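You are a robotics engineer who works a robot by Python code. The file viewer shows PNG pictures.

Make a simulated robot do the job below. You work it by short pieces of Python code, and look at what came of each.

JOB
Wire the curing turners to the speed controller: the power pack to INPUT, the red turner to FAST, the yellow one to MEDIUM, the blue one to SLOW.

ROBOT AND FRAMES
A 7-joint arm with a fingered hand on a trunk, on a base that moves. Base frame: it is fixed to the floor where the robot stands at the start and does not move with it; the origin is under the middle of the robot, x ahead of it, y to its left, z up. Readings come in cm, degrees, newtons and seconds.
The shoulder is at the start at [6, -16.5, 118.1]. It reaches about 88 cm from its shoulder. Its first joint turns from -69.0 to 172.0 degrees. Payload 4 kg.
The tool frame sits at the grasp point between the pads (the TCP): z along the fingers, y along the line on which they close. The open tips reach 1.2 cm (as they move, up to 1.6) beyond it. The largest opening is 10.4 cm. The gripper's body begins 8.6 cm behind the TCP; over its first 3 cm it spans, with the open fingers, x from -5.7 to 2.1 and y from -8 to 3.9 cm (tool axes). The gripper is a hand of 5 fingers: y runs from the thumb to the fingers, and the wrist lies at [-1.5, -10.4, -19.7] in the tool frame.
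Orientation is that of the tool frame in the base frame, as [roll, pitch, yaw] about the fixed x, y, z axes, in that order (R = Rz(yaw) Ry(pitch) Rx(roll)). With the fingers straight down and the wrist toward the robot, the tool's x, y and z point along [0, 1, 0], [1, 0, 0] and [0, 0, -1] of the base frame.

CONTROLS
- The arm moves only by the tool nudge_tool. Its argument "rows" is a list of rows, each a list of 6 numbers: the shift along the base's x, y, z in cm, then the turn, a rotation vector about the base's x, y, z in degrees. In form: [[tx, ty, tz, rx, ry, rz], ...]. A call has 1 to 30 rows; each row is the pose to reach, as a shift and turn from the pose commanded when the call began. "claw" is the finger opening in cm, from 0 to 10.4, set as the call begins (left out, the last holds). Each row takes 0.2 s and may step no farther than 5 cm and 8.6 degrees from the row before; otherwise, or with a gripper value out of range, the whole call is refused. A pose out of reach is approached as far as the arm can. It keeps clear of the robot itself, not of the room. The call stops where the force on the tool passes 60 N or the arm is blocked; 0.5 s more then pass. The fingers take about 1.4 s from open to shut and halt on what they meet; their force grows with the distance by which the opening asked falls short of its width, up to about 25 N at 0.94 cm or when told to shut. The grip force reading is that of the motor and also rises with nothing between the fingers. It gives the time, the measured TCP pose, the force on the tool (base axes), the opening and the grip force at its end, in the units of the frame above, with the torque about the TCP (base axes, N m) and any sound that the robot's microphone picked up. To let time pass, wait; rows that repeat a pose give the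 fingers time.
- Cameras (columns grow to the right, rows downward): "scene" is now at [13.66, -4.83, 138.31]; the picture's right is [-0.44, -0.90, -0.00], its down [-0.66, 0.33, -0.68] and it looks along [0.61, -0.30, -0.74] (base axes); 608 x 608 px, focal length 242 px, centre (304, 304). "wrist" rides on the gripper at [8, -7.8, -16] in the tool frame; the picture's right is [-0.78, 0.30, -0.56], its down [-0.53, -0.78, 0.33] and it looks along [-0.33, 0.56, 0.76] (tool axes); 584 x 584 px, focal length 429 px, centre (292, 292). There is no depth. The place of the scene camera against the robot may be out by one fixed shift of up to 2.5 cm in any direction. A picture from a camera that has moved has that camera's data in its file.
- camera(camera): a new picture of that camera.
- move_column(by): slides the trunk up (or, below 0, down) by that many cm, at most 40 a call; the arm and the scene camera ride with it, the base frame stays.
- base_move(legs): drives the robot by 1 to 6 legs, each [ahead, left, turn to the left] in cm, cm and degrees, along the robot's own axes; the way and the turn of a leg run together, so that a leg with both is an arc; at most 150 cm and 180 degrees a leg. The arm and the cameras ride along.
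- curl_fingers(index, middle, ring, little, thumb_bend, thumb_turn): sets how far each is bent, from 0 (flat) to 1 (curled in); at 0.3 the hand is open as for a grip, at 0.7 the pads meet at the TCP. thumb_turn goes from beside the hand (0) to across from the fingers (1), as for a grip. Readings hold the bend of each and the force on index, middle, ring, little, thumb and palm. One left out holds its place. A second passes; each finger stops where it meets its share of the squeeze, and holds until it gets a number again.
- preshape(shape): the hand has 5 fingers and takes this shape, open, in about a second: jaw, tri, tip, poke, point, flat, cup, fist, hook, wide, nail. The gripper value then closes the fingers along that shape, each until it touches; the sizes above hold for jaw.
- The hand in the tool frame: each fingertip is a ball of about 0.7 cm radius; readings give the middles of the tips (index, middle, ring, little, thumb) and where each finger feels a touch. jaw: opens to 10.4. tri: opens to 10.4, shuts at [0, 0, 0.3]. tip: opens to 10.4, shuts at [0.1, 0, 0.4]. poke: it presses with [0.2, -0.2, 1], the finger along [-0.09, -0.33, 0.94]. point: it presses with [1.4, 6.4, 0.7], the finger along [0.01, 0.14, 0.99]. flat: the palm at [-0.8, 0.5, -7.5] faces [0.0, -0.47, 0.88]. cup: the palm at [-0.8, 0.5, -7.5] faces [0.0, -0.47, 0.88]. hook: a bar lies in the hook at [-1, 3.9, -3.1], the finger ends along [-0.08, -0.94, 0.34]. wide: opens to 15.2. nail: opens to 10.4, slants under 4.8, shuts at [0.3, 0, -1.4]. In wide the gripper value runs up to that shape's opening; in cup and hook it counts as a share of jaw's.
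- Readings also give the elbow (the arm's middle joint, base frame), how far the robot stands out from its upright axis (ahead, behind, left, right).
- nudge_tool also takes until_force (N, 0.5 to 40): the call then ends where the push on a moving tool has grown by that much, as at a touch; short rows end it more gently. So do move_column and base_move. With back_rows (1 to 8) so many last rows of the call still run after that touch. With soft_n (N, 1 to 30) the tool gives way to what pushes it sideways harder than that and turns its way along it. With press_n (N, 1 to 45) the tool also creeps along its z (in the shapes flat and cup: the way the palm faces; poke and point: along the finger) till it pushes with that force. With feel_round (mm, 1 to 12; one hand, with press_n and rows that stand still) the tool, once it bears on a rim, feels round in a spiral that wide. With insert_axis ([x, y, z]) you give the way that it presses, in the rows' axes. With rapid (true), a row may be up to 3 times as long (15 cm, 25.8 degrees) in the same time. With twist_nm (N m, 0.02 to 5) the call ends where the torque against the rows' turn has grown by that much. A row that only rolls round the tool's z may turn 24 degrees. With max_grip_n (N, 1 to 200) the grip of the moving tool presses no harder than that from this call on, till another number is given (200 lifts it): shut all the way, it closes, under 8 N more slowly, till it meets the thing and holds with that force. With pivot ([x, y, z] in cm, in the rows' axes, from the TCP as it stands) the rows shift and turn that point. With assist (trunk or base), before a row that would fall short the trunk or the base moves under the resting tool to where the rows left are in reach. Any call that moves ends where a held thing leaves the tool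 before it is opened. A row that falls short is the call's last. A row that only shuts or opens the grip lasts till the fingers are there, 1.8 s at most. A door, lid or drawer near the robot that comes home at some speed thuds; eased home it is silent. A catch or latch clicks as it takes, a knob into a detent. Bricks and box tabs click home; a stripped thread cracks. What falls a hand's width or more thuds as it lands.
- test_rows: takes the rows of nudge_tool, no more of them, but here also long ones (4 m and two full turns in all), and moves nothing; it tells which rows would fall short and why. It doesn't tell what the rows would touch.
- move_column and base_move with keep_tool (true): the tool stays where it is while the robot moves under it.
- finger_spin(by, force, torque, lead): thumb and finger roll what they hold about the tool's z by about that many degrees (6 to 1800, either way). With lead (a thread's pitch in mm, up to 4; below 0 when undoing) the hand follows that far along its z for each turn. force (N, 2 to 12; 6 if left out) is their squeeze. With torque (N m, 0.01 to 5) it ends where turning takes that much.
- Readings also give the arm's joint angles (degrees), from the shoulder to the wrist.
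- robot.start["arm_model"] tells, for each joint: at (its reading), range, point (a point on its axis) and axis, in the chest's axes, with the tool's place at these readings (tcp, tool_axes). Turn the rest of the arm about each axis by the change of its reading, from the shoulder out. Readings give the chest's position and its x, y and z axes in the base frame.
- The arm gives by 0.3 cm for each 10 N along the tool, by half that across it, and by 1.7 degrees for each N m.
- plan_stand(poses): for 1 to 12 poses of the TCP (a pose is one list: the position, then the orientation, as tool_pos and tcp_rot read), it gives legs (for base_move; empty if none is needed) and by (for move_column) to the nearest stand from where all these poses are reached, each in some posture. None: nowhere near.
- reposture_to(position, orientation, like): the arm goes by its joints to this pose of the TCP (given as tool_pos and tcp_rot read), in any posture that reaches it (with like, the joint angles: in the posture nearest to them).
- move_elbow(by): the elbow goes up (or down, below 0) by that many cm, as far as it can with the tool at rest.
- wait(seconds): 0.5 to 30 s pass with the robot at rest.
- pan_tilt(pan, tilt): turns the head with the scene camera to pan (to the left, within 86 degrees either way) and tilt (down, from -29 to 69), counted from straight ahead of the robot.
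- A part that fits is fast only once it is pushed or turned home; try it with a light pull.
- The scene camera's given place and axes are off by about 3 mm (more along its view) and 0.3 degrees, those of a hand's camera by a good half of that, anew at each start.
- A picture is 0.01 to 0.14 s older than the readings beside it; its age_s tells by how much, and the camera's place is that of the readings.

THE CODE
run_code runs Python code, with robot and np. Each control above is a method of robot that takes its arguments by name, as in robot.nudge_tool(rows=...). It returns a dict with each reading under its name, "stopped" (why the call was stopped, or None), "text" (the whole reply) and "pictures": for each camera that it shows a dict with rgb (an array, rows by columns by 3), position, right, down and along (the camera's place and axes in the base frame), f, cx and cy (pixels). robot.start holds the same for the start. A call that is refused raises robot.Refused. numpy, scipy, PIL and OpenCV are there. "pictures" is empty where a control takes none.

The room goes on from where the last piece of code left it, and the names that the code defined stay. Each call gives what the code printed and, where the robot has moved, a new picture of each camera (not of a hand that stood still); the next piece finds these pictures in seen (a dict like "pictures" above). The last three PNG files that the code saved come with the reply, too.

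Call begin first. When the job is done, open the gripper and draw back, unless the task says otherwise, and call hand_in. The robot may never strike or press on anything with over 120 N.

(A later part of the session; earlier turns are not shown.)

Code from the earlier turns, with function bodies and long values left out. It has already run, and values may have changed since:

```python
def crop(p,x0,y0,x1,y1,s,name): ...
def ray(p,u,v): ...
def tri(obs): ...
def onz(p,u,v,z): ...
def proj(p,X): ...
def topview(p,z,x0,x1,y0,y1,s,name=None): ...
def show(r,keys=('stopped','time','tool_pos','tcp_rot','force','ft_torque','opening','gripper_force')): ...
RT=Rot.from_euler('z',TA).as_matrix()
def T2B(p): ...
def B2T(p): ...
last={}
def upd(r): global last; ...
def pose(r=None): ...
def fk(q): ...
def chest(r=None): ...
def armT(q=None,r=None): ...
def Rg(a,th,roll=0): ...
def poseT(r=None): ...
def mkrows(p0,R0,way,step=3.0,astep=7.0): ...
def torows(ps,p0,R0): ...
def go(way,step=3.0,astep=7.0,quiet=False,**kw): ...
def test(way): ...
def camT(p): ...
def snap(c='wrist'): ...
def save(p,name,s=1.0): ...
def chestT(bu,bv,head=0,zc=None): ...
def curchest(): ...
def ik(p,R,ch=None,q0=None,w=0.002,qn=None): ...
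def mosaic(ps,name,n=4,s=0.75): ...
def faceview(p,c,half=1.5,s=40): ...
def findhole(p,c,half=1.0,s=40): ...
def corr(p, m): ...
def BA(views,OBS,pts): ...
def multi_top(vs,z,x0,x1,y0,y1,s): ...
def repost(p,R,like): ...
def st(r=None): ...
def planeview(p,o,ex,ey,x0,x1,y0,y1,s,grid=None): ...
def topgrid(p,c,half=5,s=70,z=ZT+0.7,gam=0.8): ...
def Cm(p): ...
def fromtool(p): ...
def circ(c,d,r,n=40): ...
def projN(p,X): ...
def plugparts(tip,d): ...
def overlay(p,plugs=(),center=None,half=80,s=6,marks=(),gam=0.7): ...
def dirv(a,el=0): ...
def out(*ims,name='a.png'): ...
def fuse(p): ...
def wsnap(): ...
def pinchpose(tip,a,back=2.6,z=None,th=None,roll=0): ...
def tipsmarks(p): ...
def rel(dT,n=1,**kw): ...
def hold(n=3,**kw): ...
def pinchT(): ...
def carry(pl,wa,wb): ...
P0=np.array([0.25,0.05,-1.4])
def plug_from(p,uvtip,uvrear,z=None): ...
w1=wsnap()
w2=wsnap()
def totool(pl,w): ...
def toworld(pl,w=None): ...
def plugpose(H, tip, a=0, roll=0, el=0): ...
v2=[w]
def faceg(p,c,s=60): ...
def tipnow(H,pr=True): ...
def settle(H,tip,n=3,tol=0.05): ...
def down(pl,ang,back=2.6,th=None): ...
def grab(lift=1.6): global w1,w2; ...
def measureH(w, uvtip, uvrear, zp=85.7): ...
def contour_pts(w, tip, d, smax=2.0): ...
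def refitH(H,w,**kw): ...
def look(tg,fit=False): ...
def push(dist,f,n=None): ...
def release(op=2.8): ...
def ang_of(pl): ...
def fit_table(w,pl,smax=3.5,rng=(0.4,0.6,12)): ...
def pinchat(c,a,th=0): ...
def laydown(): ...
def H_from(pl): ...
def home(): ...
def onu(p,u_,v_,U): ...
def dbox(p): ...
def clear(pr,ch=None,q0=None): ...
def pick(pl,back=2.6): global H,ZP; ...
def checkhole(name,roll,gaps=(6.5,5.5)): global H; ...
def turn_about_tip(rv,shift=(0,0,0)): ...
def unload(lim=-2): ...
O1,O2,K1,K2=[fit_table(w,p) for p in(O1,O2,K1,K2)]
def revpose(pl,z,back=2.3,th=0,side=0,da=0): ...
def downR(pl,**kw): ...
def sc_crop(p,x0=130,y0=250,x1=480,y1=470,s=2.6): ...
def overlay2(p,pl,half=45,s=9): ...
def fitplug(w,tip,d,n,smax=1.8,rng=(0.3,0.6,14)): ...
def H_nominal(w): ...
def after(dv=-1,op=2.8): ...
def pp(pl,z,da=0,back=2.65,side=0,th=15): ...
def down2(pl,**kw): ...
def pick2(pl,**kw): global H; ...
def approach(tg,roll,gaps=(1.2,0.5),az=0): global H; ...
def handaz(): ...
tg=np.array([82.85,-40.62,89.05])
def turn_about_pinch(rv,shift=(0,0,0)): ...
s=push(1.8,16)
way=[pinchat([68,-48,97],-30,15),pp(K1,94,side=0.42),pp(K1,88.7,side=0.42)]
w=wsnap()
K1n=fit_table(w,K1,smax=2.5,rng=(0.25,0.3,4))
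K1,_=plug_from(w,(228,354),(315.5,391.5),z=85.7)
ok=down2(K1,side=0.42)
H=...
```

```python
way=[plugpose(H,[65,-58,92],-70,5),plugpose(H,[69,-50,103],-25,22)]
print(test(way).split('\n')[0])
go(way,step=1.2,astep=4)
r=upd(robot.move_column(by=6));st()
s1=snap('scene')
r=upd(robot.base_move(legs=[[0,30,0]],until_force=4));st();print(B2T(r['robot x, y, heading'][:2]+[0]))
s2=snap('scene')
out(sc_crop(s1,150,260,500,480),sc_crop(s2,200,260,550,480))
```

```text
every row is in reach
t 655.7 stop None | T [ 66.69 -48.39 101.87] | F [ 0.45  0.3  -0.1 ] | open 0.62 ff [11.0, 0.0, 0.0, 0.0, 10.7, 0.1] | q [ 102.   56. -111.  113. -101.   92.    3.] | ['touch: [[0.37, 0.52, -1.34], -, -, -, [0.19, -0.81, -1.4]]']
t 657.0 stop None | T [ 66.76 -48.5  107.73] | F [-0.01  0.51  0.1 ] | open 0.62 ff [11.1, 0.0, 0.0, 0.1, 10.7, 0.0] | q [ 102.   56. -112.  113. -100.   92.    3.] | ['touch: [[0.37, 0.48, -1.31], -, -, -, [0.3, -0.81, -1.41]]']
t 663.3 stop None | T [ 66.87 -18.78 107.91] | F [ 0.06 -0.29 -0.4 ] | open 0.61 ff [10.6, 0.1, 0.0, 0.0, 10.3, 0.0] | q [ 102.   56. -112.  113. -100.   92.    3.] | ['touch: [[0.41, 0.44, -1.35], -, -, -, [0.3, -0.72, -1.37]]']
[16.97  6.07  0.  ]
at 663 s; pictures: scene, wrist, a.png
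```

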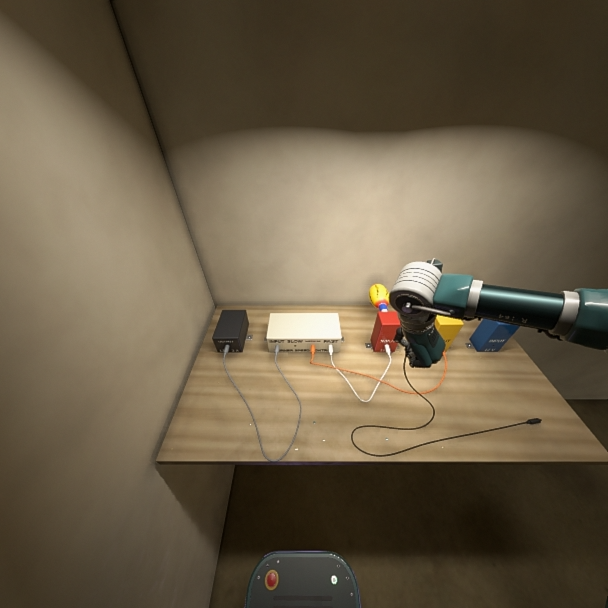

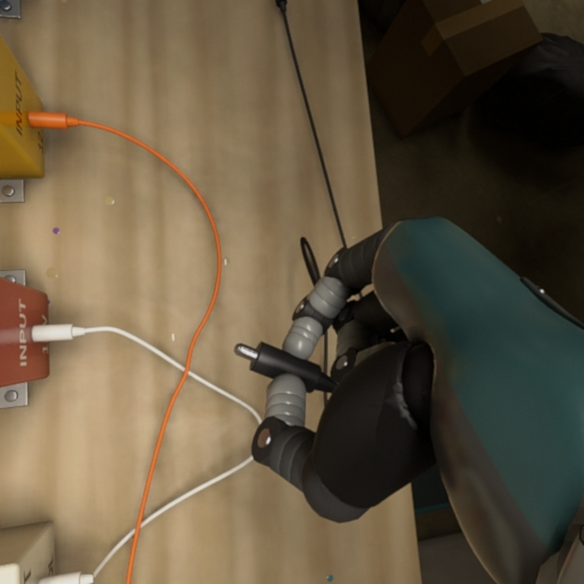

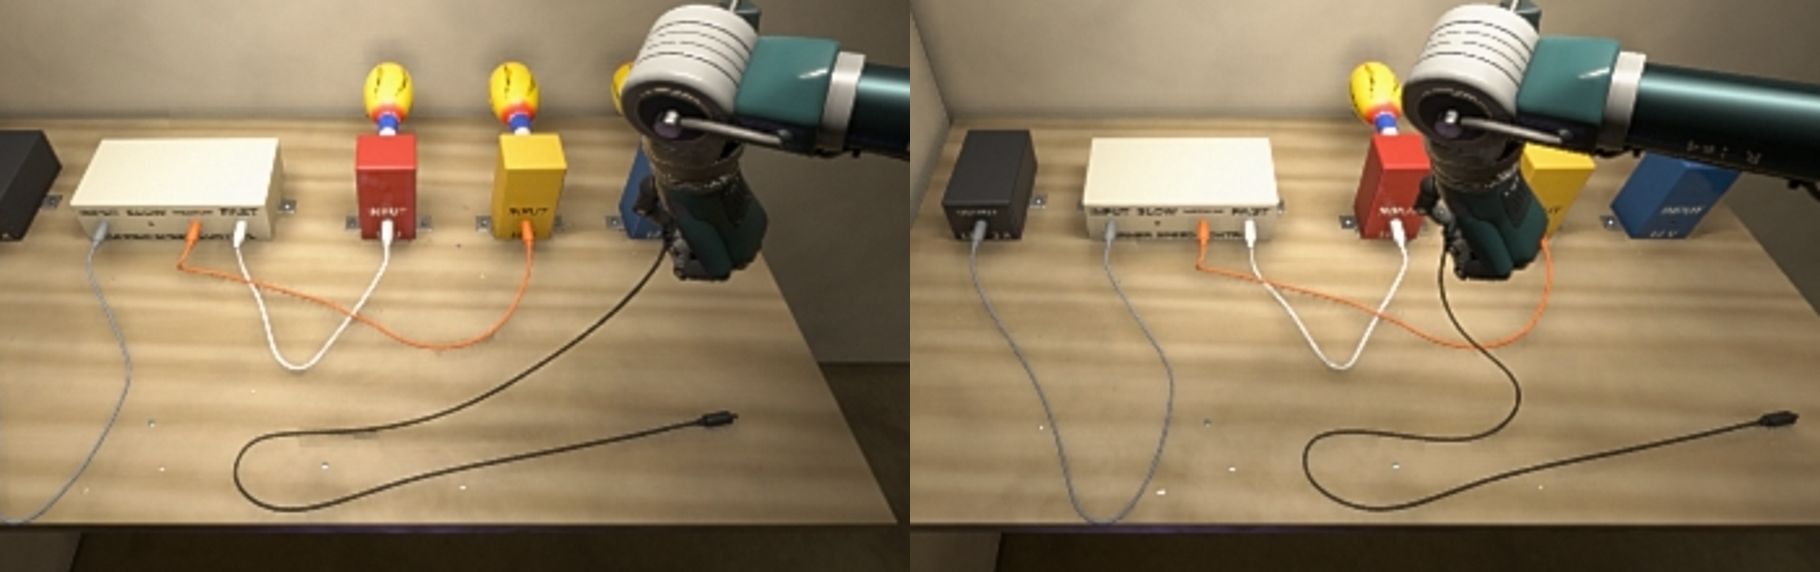

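```python
way=[plugpose(H,[72,-5,113],-10,25),plugpose(H,[74,17,113],0,25)]
print(test(way).split('\n')[0])
go(way,step=1.2,astep=4)
s1=snap('scene')
out(sc_crop(s1,150,260,550,480,3))
```

```text
every row is in reach
t 670.8 stop None | T [ 71.46  17.67 111.84] | F [-0.31  0.03 -0.2 ] | open 0.58 ff [9.5, 0.1, 0.0, 0.0, 9.4, 0.1] | q [  99.    4. -101.   83.  -91.   93.   -0.] | ['touch: [[0.41, 0.41, -1.31], -, -, -, [0.3, -0.81, -1.37]]']
at 671 s; pictures: scene, wrist, a.png
```

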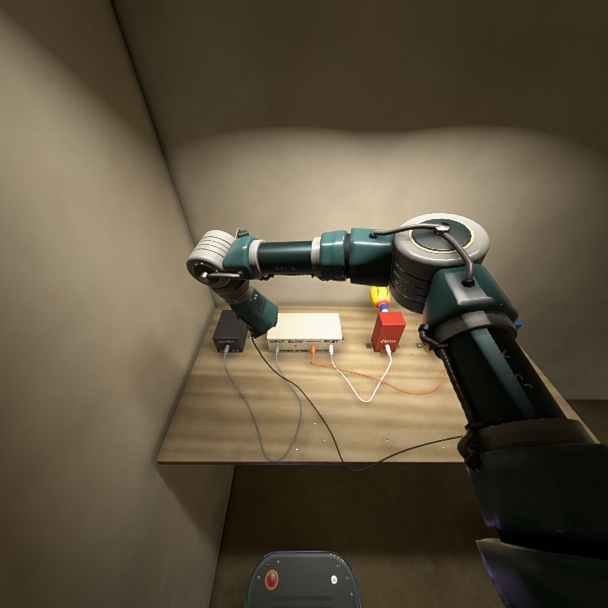

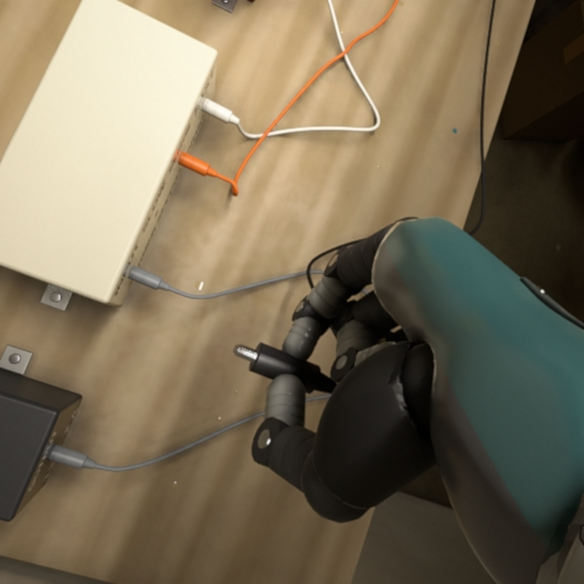

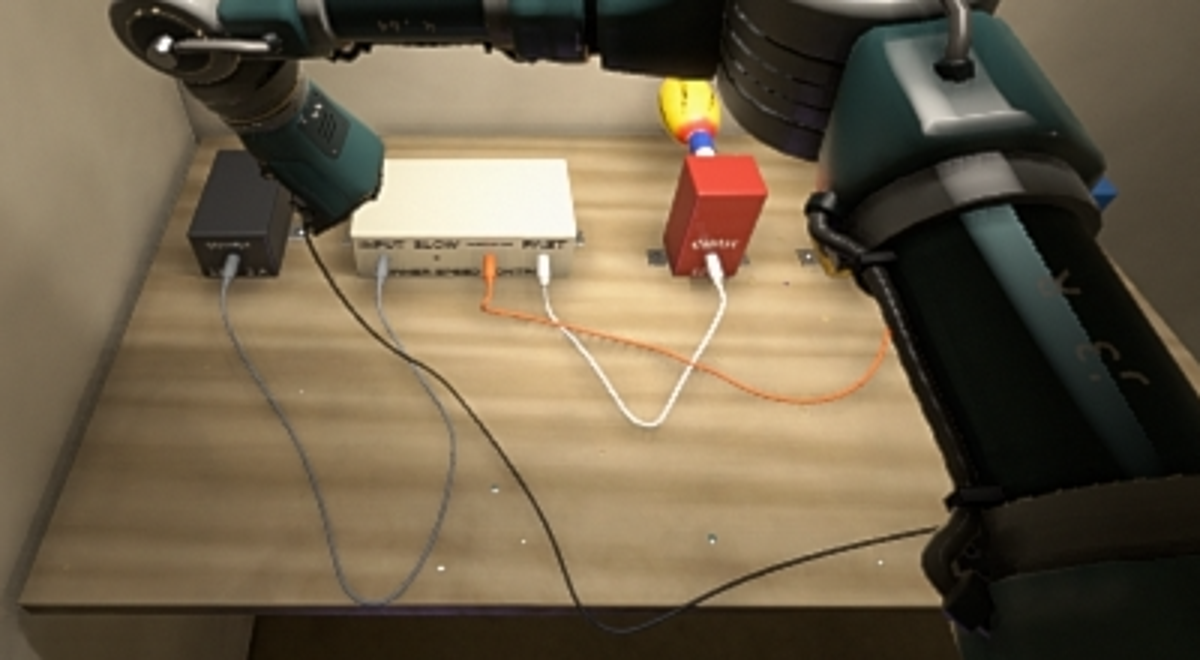

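```python
s=snap('scene'); w=wsnap()
from PIL import Image
Image.fromarray(s['rgb']).resize((1216,1216),Image.LANCZOS).save('sc.png')
Image.fromarray(w['rgb']).resize((1168,1168),Image.LANCZOS).save('wr.png')
st()
```

```text
t 670.8 stop None | T [ 71.46  17.67 111.84] | F [-0.31  0.03 -0.2 ] | open 0.58 ff [9.5, 0.1, 0.0, 0.0, 9.4, 0.1] | q [  99.    4. -101.   83.  -91.   93.   -0.] | ['touch: [[0.41, 0.41, -1.31], -, -, -, [0.3, -0.81, -1.37]]']
at 671 s; pictures: sc.png, wr.png
```

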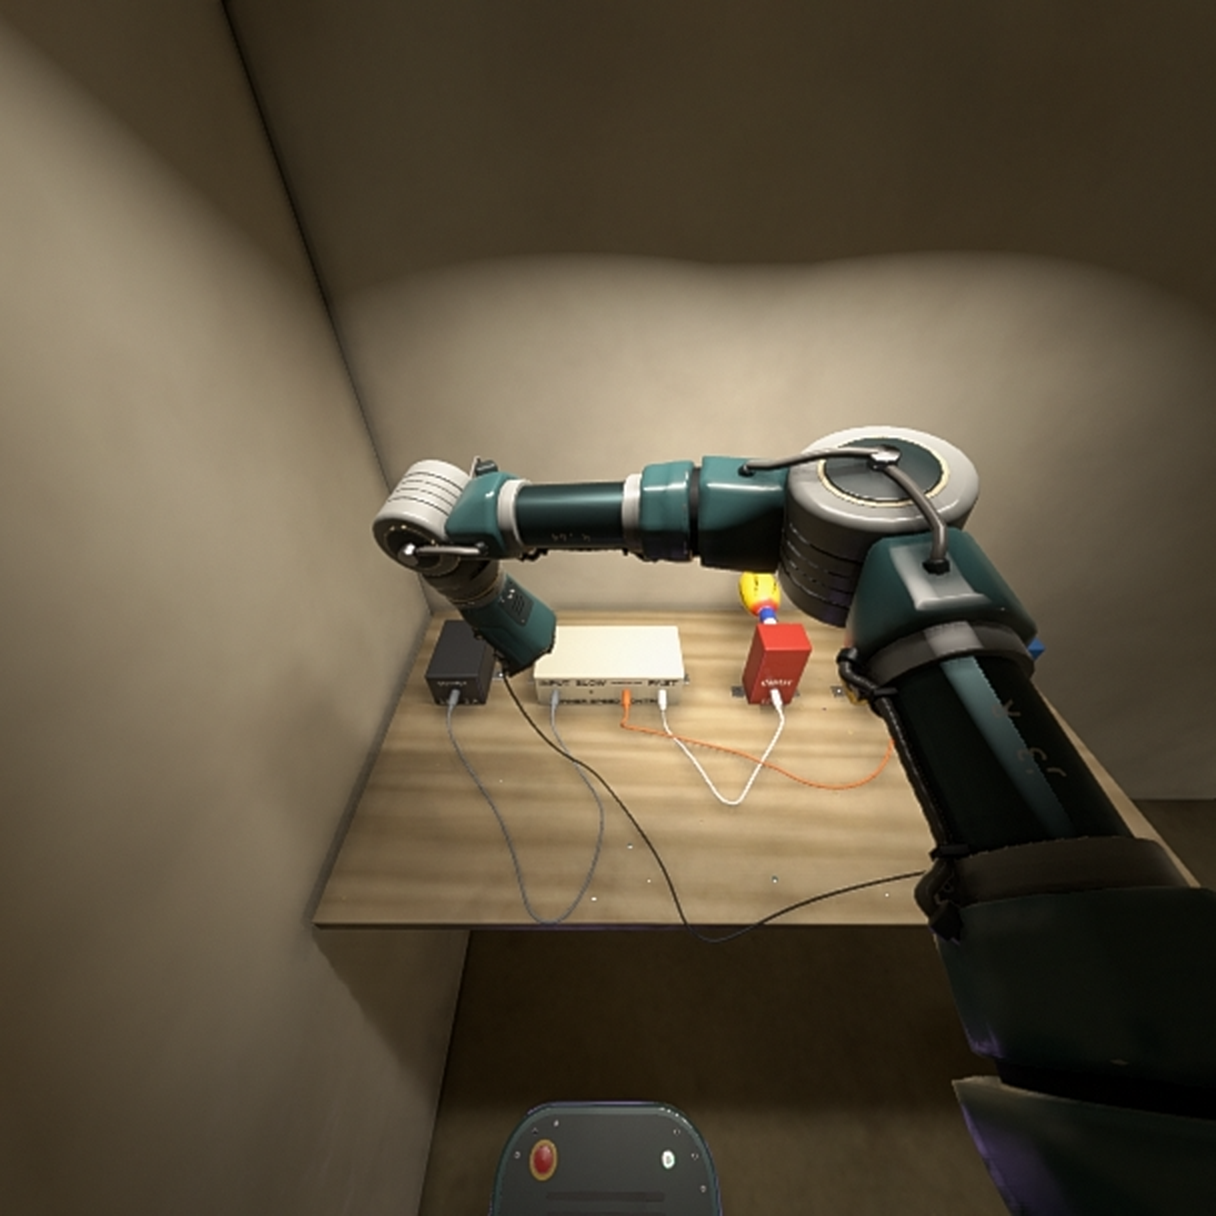

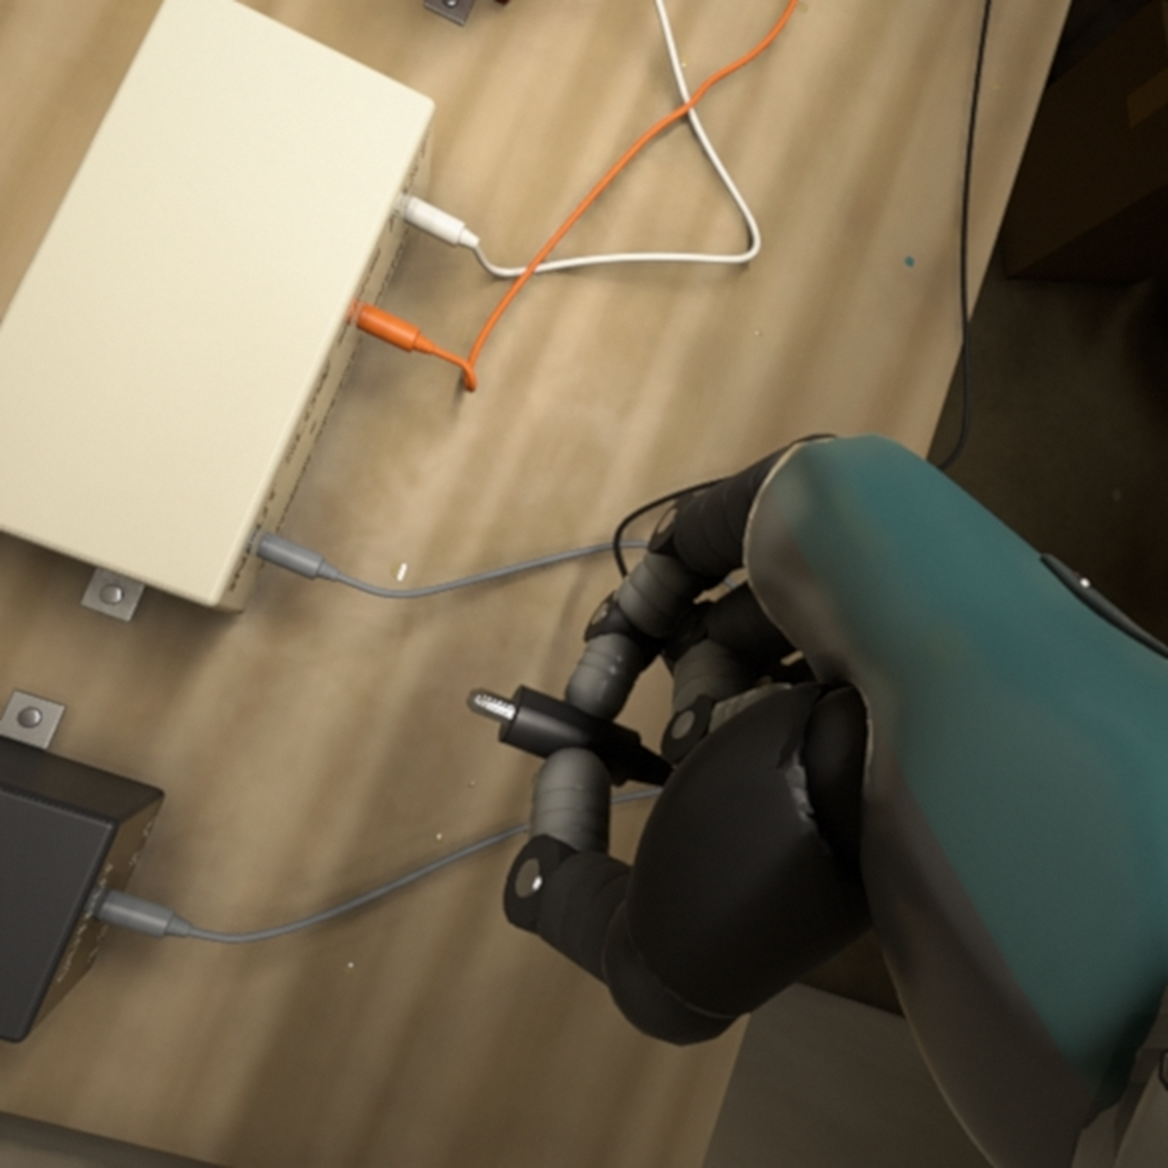

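```python
print(H)
im0=overlay2(w,toworld(H,w))
Hn=refitH(H,w)
out(im0,overlay2(w,toworld(Hn,w)))
for uv in [(575,760),(620,805),(660,865),(685,920),(715,940),(765,920),(830,893),(915,873)]:
    print(uv,onz(s,uv[0]/2,uv[1]/2,85.3))
print(last['text'])
```

```text
(array([ 2.88, -0.31, -0.7 ]), array([ 0.96, -0.08,  0.25]))
H [ 2.91 -0.32 -0.69] [ 0.97 -0.06  0.25]
(575, 760) [73.05 11.25 85.3 ]
(620, 805) [65.76  4.34 85.3 ]
(660, 865) [57.52 -0.82 85.3 ]
(685, 920) [51.13 -3.39 85.3 ]
(715, 940) [49.02 -6.75 85.3 ]
(765, 920) [ 51.09 -13.27  85.3 ]
(830, 893) [ 54.08 -22.34  85.3 ]
(915, 873) [ 56.42 -34.35  85.3 ]
time: 670.8
tool_pos: [73.58, 2.17, 111.84]
tcp_rot: [-154.9, -10.9, -22.9]
force: [-0.3, 0.1, -0.2]
ft_torque: [-0.01, -0.03, 0.02]
opening: 0.58
gripper_force: 11.4
shape: nail
bend: [0.75, 1.0, 1.0, 1.0, 0.5, 1.0]
finger forces: [9.5, 0.1, 0.0, 0.0, 9.4, 0.1]
fingertips: [[0.39, 0.9, -1.36], [-0.88, -0.26, -5.83], [-2.5, -0.35, -6.52], [-3.75, -0.52, -6.98], [0.36, -1.27, -1.47]]
touch: [[0.41, 0.41, -1.31], -, -, -, [0.3, -0.81, -1.37]]
joint angles: [99.1, 3.7, -100.7, 82.7, -90.9, 93.0, -0.5]
elbow: [53.24, -22.51, 138.21]
joints allow a turn about the tool's z of: [180.0, -240.0]
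trunk travel left (down, up): [-82.5, 8.5]
robot x, y, heading: [17.87, 2.33, -12.4]
stands out: [55.5, 24.0, 24.0, 24.0]
chest position: [18.42, 2.31, 132.98]
chest axes: [[0.9767, -0.2144, -0.0031], [0.2144, 0.9767, 0.0008], [0.0029, -0.0014, 1.0]]
head pan, tilt: [0.0, 42.0]
at 671 s; pictures: a.png
```

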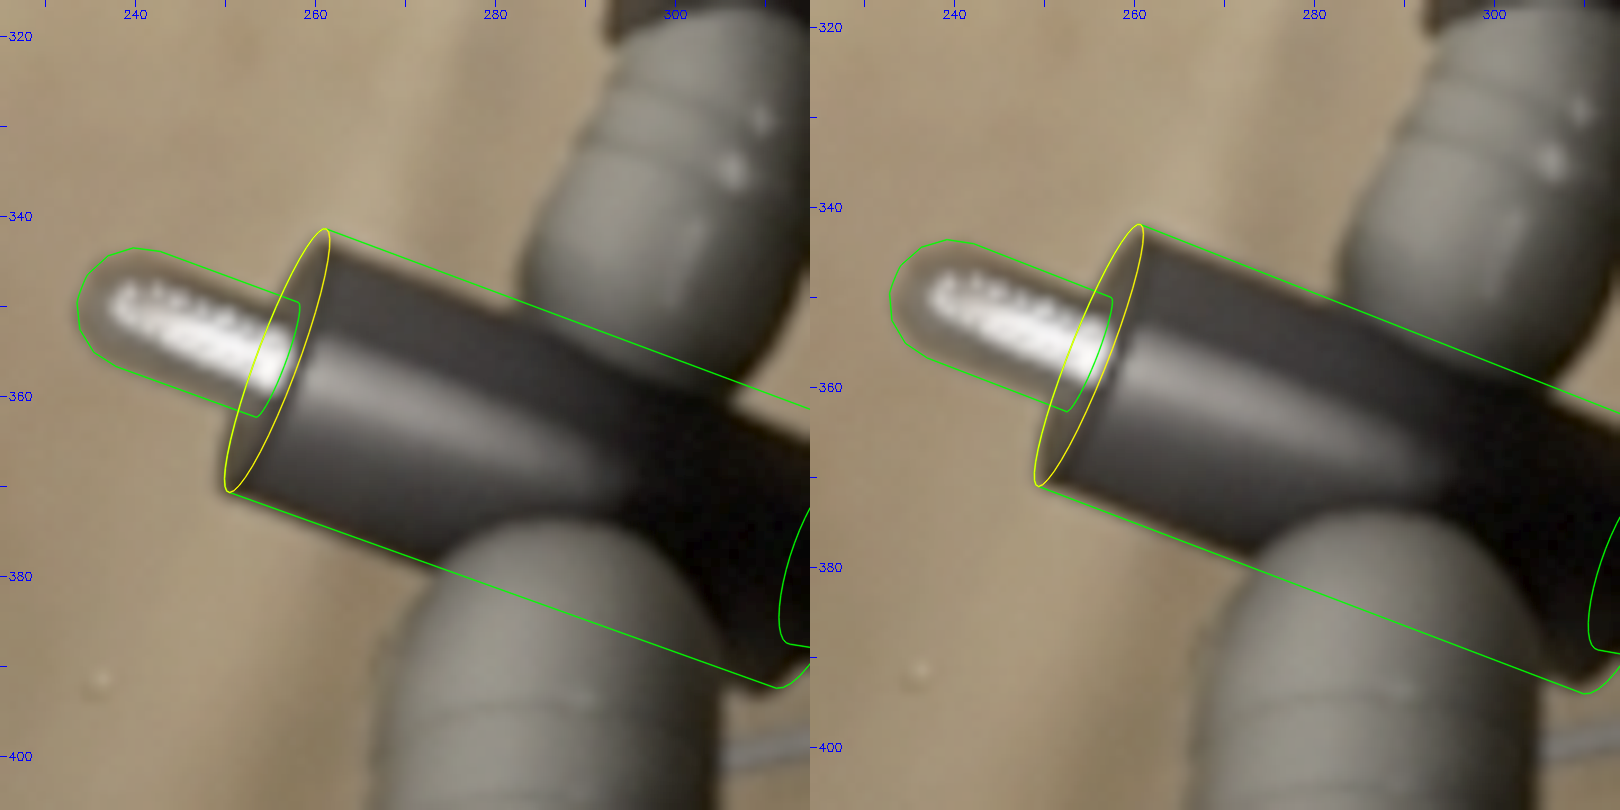

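```python
H=Hn
tg=np.array([82.92,8.39,89.04])
clear(poseT())
upd(robot.move_column(by=-6,until_force=5));st()
way=[plugpose(H,[75,17,99],0,16),plugpose(H,[74.5,15,93],0,13),plugpose(H,[75,8.39,90],0,13)]
for p_ in way: clear(p_)
clear(plugpose(H,tg+[1,0,0],0,13))
print(test(way))
```

```text
q [ 105.    3. -108.   83.  -84.   87.   -1.] err 0.0 margin 26 wrist 38.1 fore 41.2 cam 36.8 palm 26.3
t 675.0 stop None | T [ 71.48  17.71 105.82] | F [ 0.82 -0.03 -0.4 ] | open 0.61 ff [10.8, 0.0, 0.0, 0.0, 10.6, 0.1] | q [  99.    4. -101.   83.  -91.   93.   -0.] | ['touch: [[0.39, 0.44, -1.31], -, -, -, [0.28, -0.73, -1.47]]']
q [  94.   -3. -111.   76.  -95.   90.   -2.] err 0.0 margin 20 wrist 24.8 fore 28.2 cam 22.8 palm 14.6
q [  87.   -2. -112.   74. -102.   90.   -1.] err 0.0 margin 21 wrist 20.1 fore 23.7 cam 17.0 palm 11.8
q [  84.    7. -114.   81. -108.   87.   -2.] err 0.0 margin 28 wrist 17.3 fore 21.4 cam 14.0 palm 10.4
q [  79.    0. -108.   54. -111.   85.  -21.] err 0.0 margin 23 wrist 11.2 fore 15.7 cam 11.7 palm 1.6
every row is in reach
fingertips at the last pose, as now bent (base frame): [[72.2, -8.1, 89.8], [70.0, -7.3, 93.9], [68.4, -6.7, 94.2], [67.1, -6.3, 94.4], [72.6, -6.0, 90.4]]
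at 675 s; pictures: scene, wrist
```

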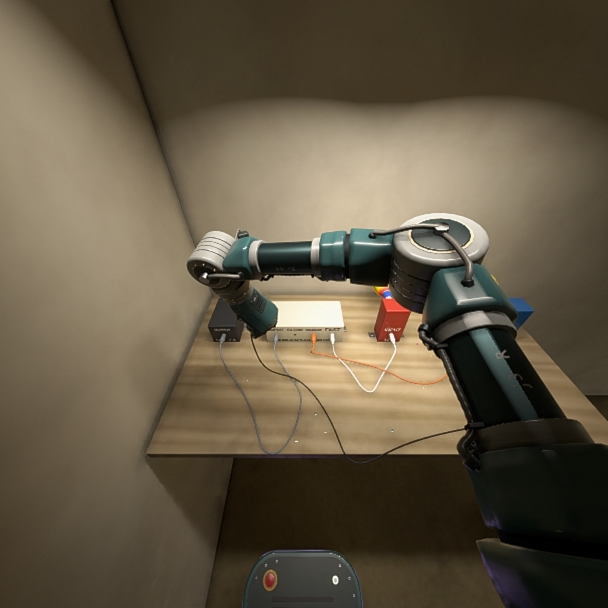

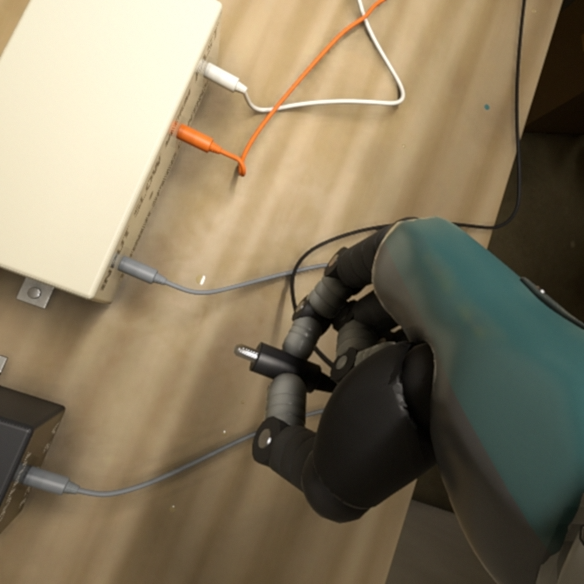

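```python
go(way[:2],step=1.2,astep=3,until_force=5)
s=snap('scene');w=wsnap();H=refitH(H,w)
out(sc_crop(s,130,230,500,500,3.0))
```

```text
t 681.9 stop None | T [71.82 15.09 91.58] | F [-0.27 -0.16 -0.3 ] | open 0.58 ff [9.7, 0.0, 0.1, 0.1, 9.8, 0.1] | q [  86.   -1. -108.   75. -105.   94.   -1.] | ['touch: [[0.35, 0.45, -1.35], -, -, -, [0.28, -0.79, -1.41]]']
H [ 2.89 -0.33 -0.69] [ 0.96 -0.07  0.25]
at 682 s; pictures: scene, wrist, a.png
```

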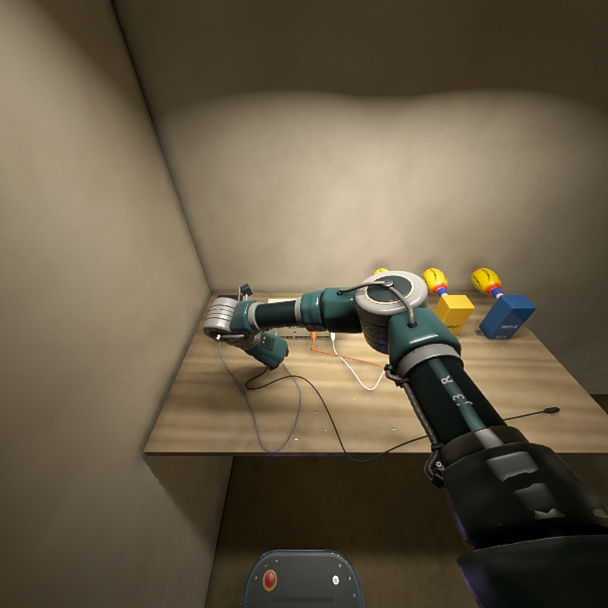

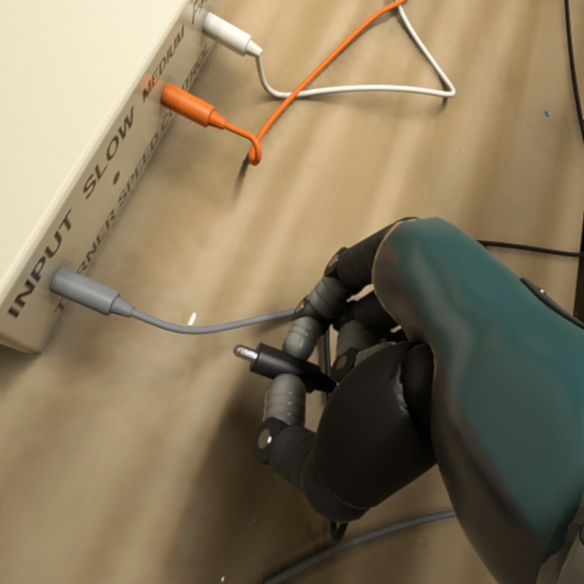

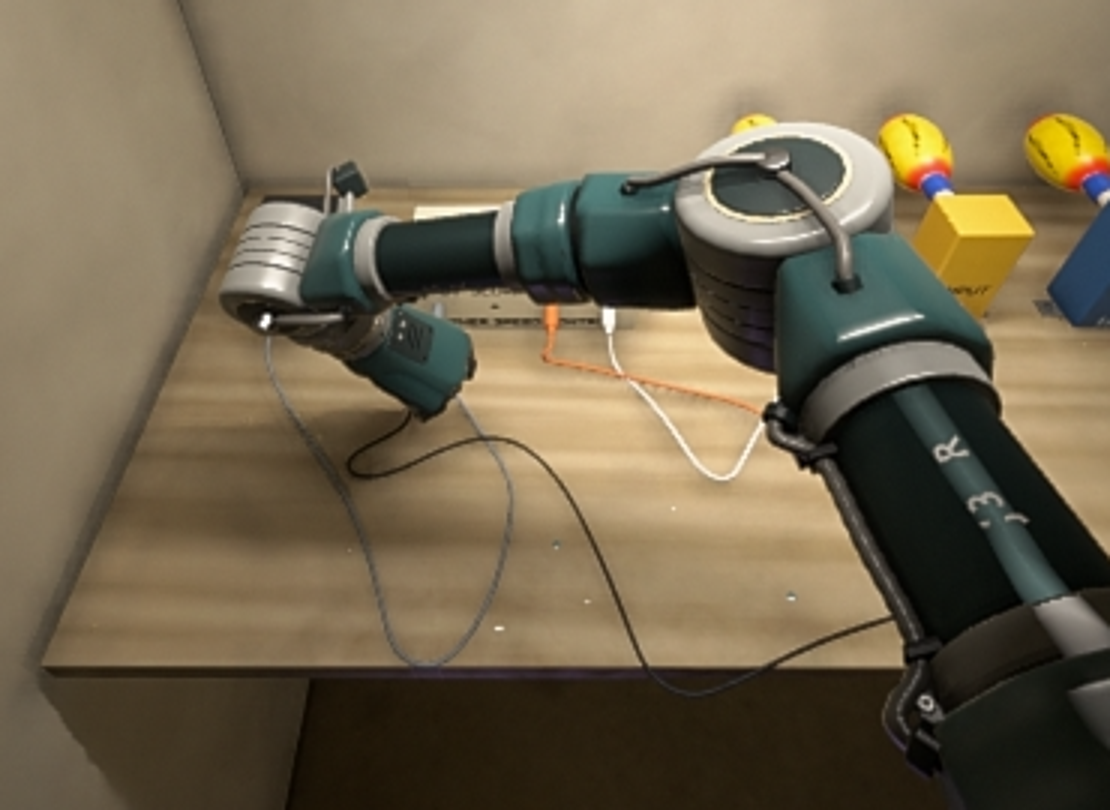

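```python
go([plugpose(H,[75,8.39,91.5],0,13),plugpose(H,tg-[7,0,0],0,13)],step=1.2,astep=3,until_force=5)
w=checkhole('SLOW',13)
print('handaz',handaz())
```

```text
t 686.1 stop None | T [73.35  8.54 87.67] | F [1.11 0.55 0.3 ] | open 0.61 ff [9.5, 0.1, 0.1, 0.0, 9.5, 0.0] | q [  83.    7. -112.   78. -108.   89.   -4.] | ['touch: [[0.32, 0.37, -1.3], -, -, -, [0.33, -0.75, -1.42]]']
H [ 2.9  -0.34 -0.69] [ 0.96 -0.08  0.25]
SLOW (array([82.92,  8.45, 89.21]), array([ 73.01, 283.1 ]), 0.9668000340461731)
H [ 2.9  -0.32 -0.69] [ 0.96 -0.09  0.25]
SLOW (array([82.92,  8.45, 89.39]), array([ 99.07, 297.77]), 0.9611245393753052)
handaz -4.3
at 689 s; pictures: scene, wrist, a.png
```

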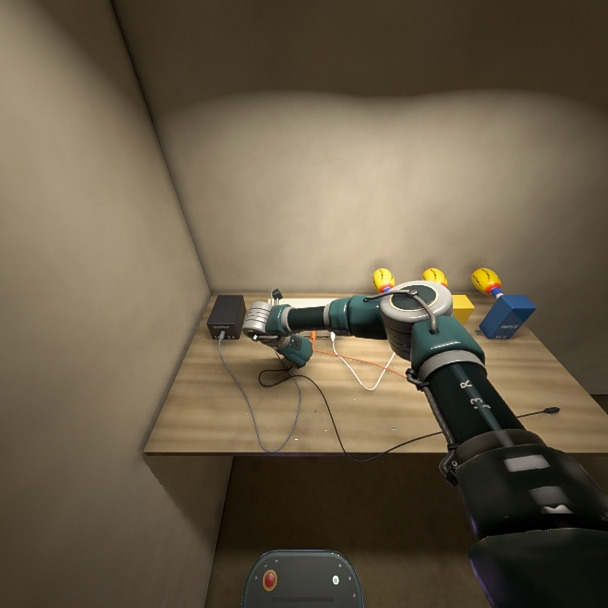

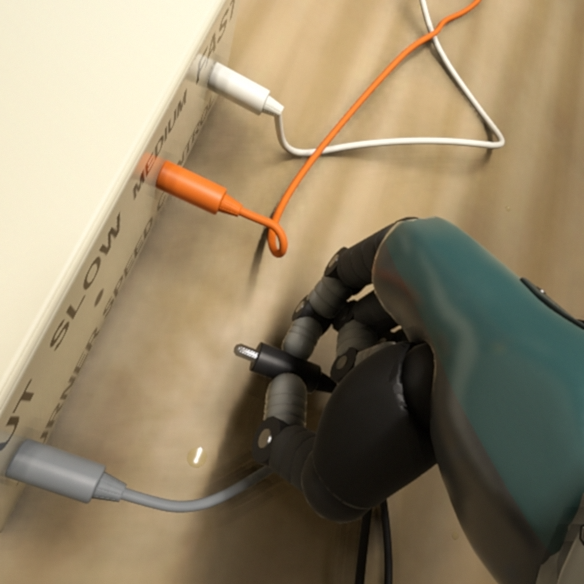

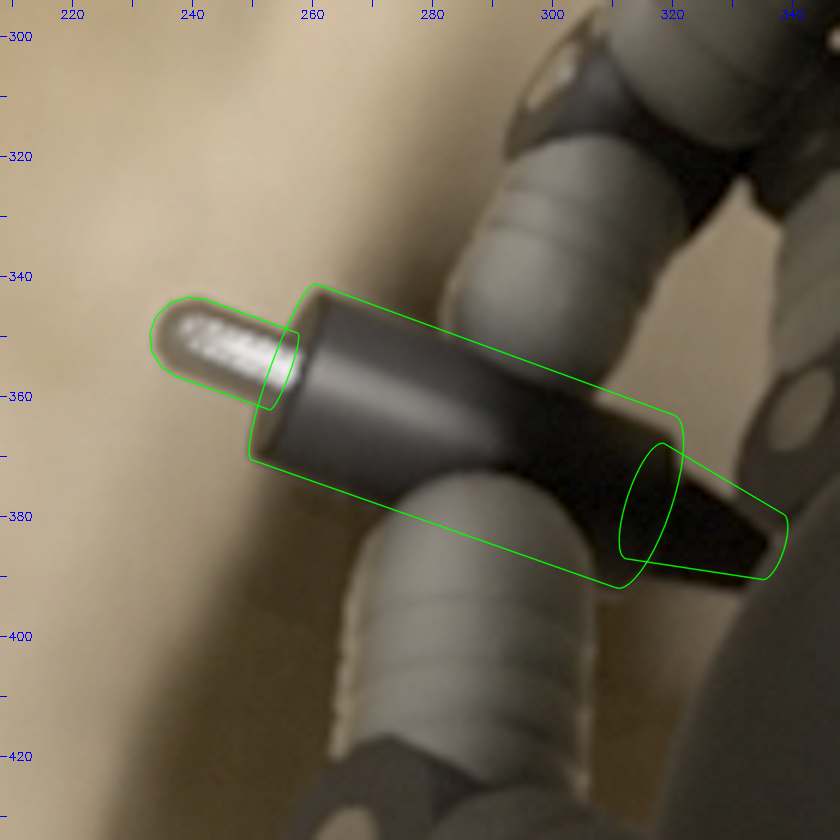

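```python
for w_,uv in zip(v2[-2:],[(73.01,283.1),(99.07,297.77)]):
    print(onz(w_,*uv,89.04))
X=np.mean([onz(w_,*uv,89.04) for w_,uv in zip(v2[-2:],[(73.01,283.1),(99.07,297.77)])],0)
tg=np.array([X[0],0.5*(X[1]+8.39),89.04]);print(tg)
w=approach(tg,13,(1.2,0.5));st();print(handaz())
out(look(tg))
```

```text
[82.97  8.42 89.04]
[83.    8.39 89.04]
[82.98  8.4  89.04]
H [ 2.89 -0.31 -0.69] [ 0.96 -0.09  0.25]
 gap 1.2 err [-0.08 -0.08 -0.33] az 0.5
H [ 2.88 -0.31 -0.7 ] [ 0.96 -0.09  0.25]
 gap 0.5 err [ 0.04 -0.09  0.1 ] az -0.2
H [ 2.88 -0.31 -0.7 ] [ 0.96 -0.09  0.25]
 gap 0.5 err [ 0.07  0.06 -0.07] az -0.1
H [ 2.88 -0.31 -0.7 ] [ 0.96 -0.09  0.25]
 gap 0.5 err [0.01 0.01 0.06] az -0.1
t 694.7 stop None | T [79.73  8.53 87.57] | F [ 0.41 -0.32 -0.12] | open 0.62 ff [10.7, 0.1, 0.1, 0.1, 10.6, 0.0] | q [  82.    1. -111.   58. -107.   86.  -16.] | ['touch: [[0.38, 0.44, -1.33], -, -, -, [0.32, -0.87, -1.44]]']
-5.2
tip [82.47  8.38 88.98] az -0.1 el -0.1
at 695 s; pictures: scene, wrist, a.png
```

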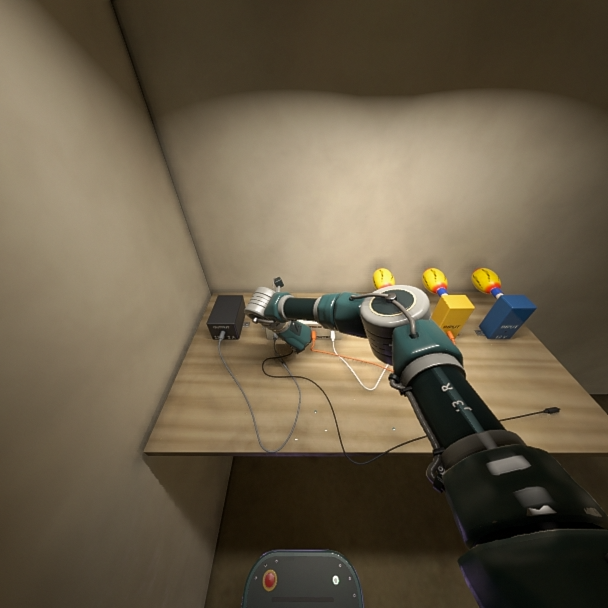

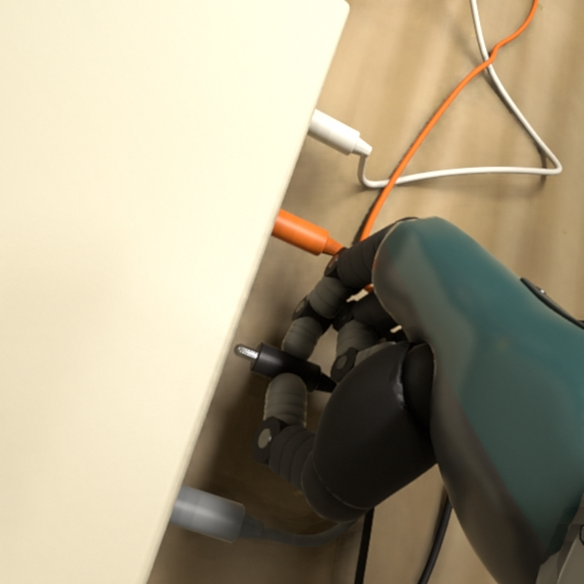

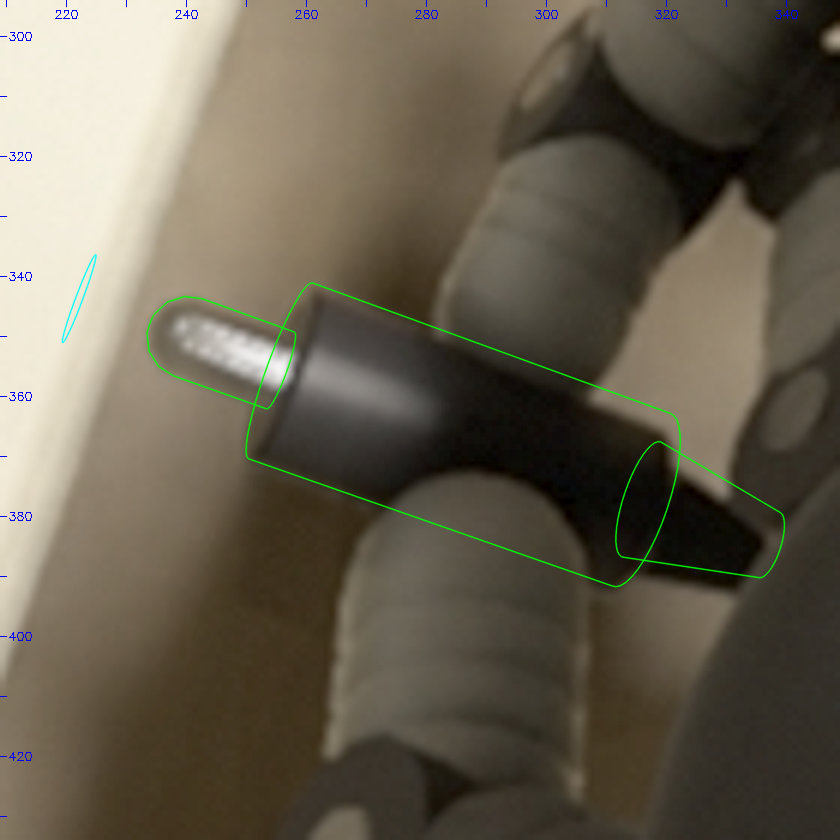

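```python
s_=push(1.3,4)
out(look(tg))
```

```text
t 697.3 stop stopped in row 11: the force on the tool changed by as much as was asked; the commanded pose now lies on the row's line, as far along as the tool got | T [80.73  8.69 87.51] | F [2.49 0.33 1.1 ] | open 0.58 ff [20.2, 0.1, 0.0, 0.0, 19.9, 0.0] | q [  81.   -0. -111.   55. -107.   85.  -18.] | ['touch: [[0.23, 0.33, -1.3], -, -, -, [0.31, -0.78, -1.37]]', "stopped in row 11: the force on the tool changed by as much as was asked; the commanded pose now lies on the row's line, as far along as the tool got"]
 F [2.89 0.8  1.08]
tip [83.36  8.49 88.95] az -0.1 el -0.1
at 698 s; pictures: scene, wrist, a.png
```

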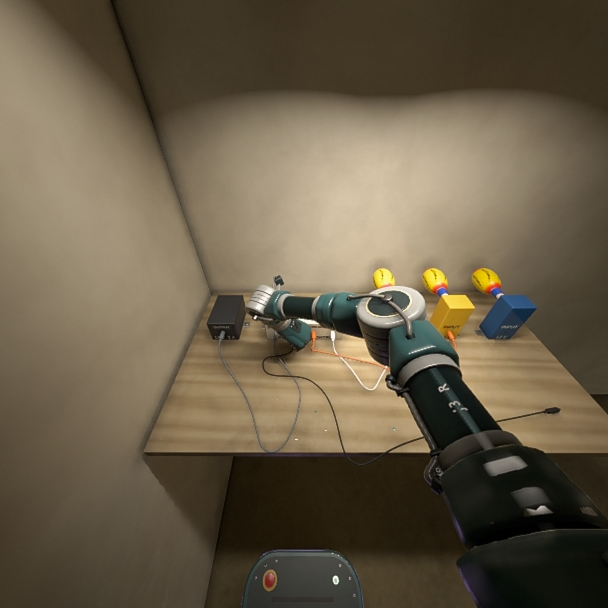

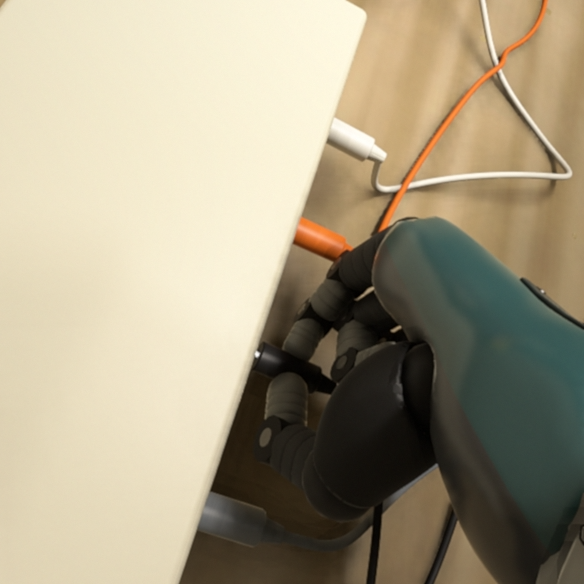

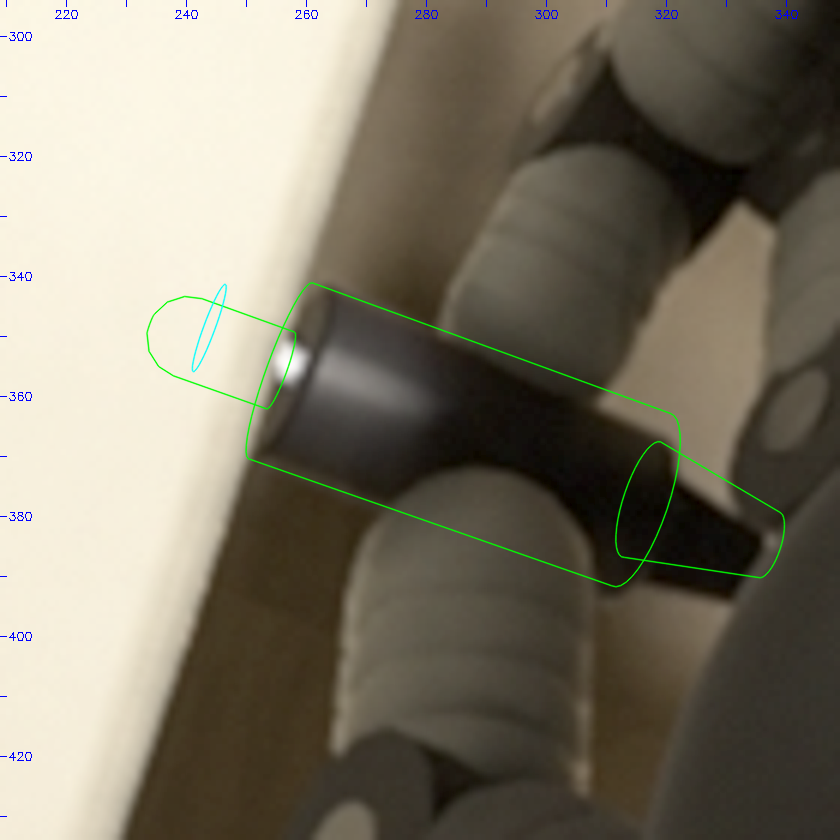

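```python
s_=push(1.8,16);print('snap',s_)
out(look(tg))
```

```text
t 701.0 stop stopped in row 14: the force on the tool changed by as much as was asked; the commanded pose now lies on the row's line, as far along as the tool got | T [80.85  8.76 87.39] | F [-5.47 -1.69  1.5 ] | open 0.54 ff [25.2, 0.1, 0.0, 0.1, 23.6, 0.0] | q [  80.   -1. -108.   53. -109.   86.  -19.] | ['touch: [[0.29, 0.48, -1.36], -, -, -, [0.3, -0.77, -1.41]]', "stopped in row 14: the force on the tool changed by as much as was asked; the commanded pose now lies on the row's line, as far along as the tool got"]
 F [-5.11 -0.96  1.51]
snap False
tip [83.63  8.55 88.78] az -0.1 el -0.1
at 702 s; pictures: scene, wrist, a.png
```

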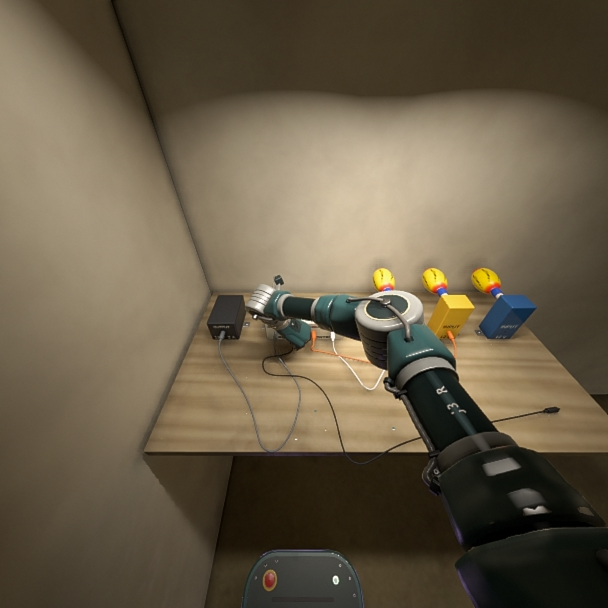

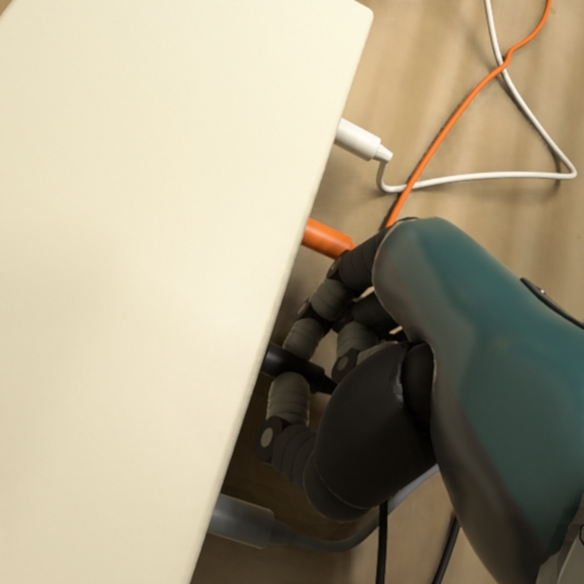

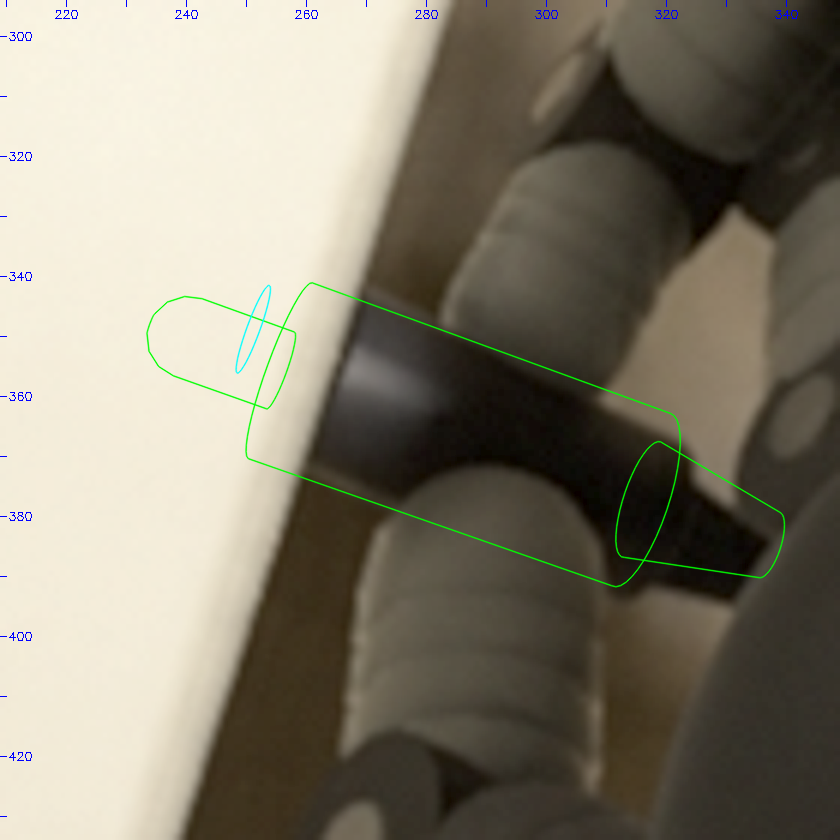

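```python
s_=push(1.6,14);print('snap',s_)
out(look(tg))
```

```text
t 704.0 stop stopped in row 10: the force on the tool changed by as much as was asked; the commanded pose now lies on the row's line, as far along as the tool got | T [81.16  8.68 87.33] | F [-8.05 -0.62  1.5 ] | open 0.59 ff [25.5, 0.0, 0.0, 0.0, 24.7, 0.0] | q [  79.   -0. -106.   53. -111.   88.  -20.] | ['touch: [[0.28, 0.53, -1.23], -, -, -, [0.19, -0.69, -1.4]]', "stopped in row 10: the force on the tool changed by as much as was asked; the commanded pose now lies on the row's line, as far along as the tool got"]
 F [-6.39 -0.6   1.79]
snap False
tip [83.81  8.46 88.78] az -0.1 el -0.1
at 705 s; pictures: scene, wrist, a.png
```

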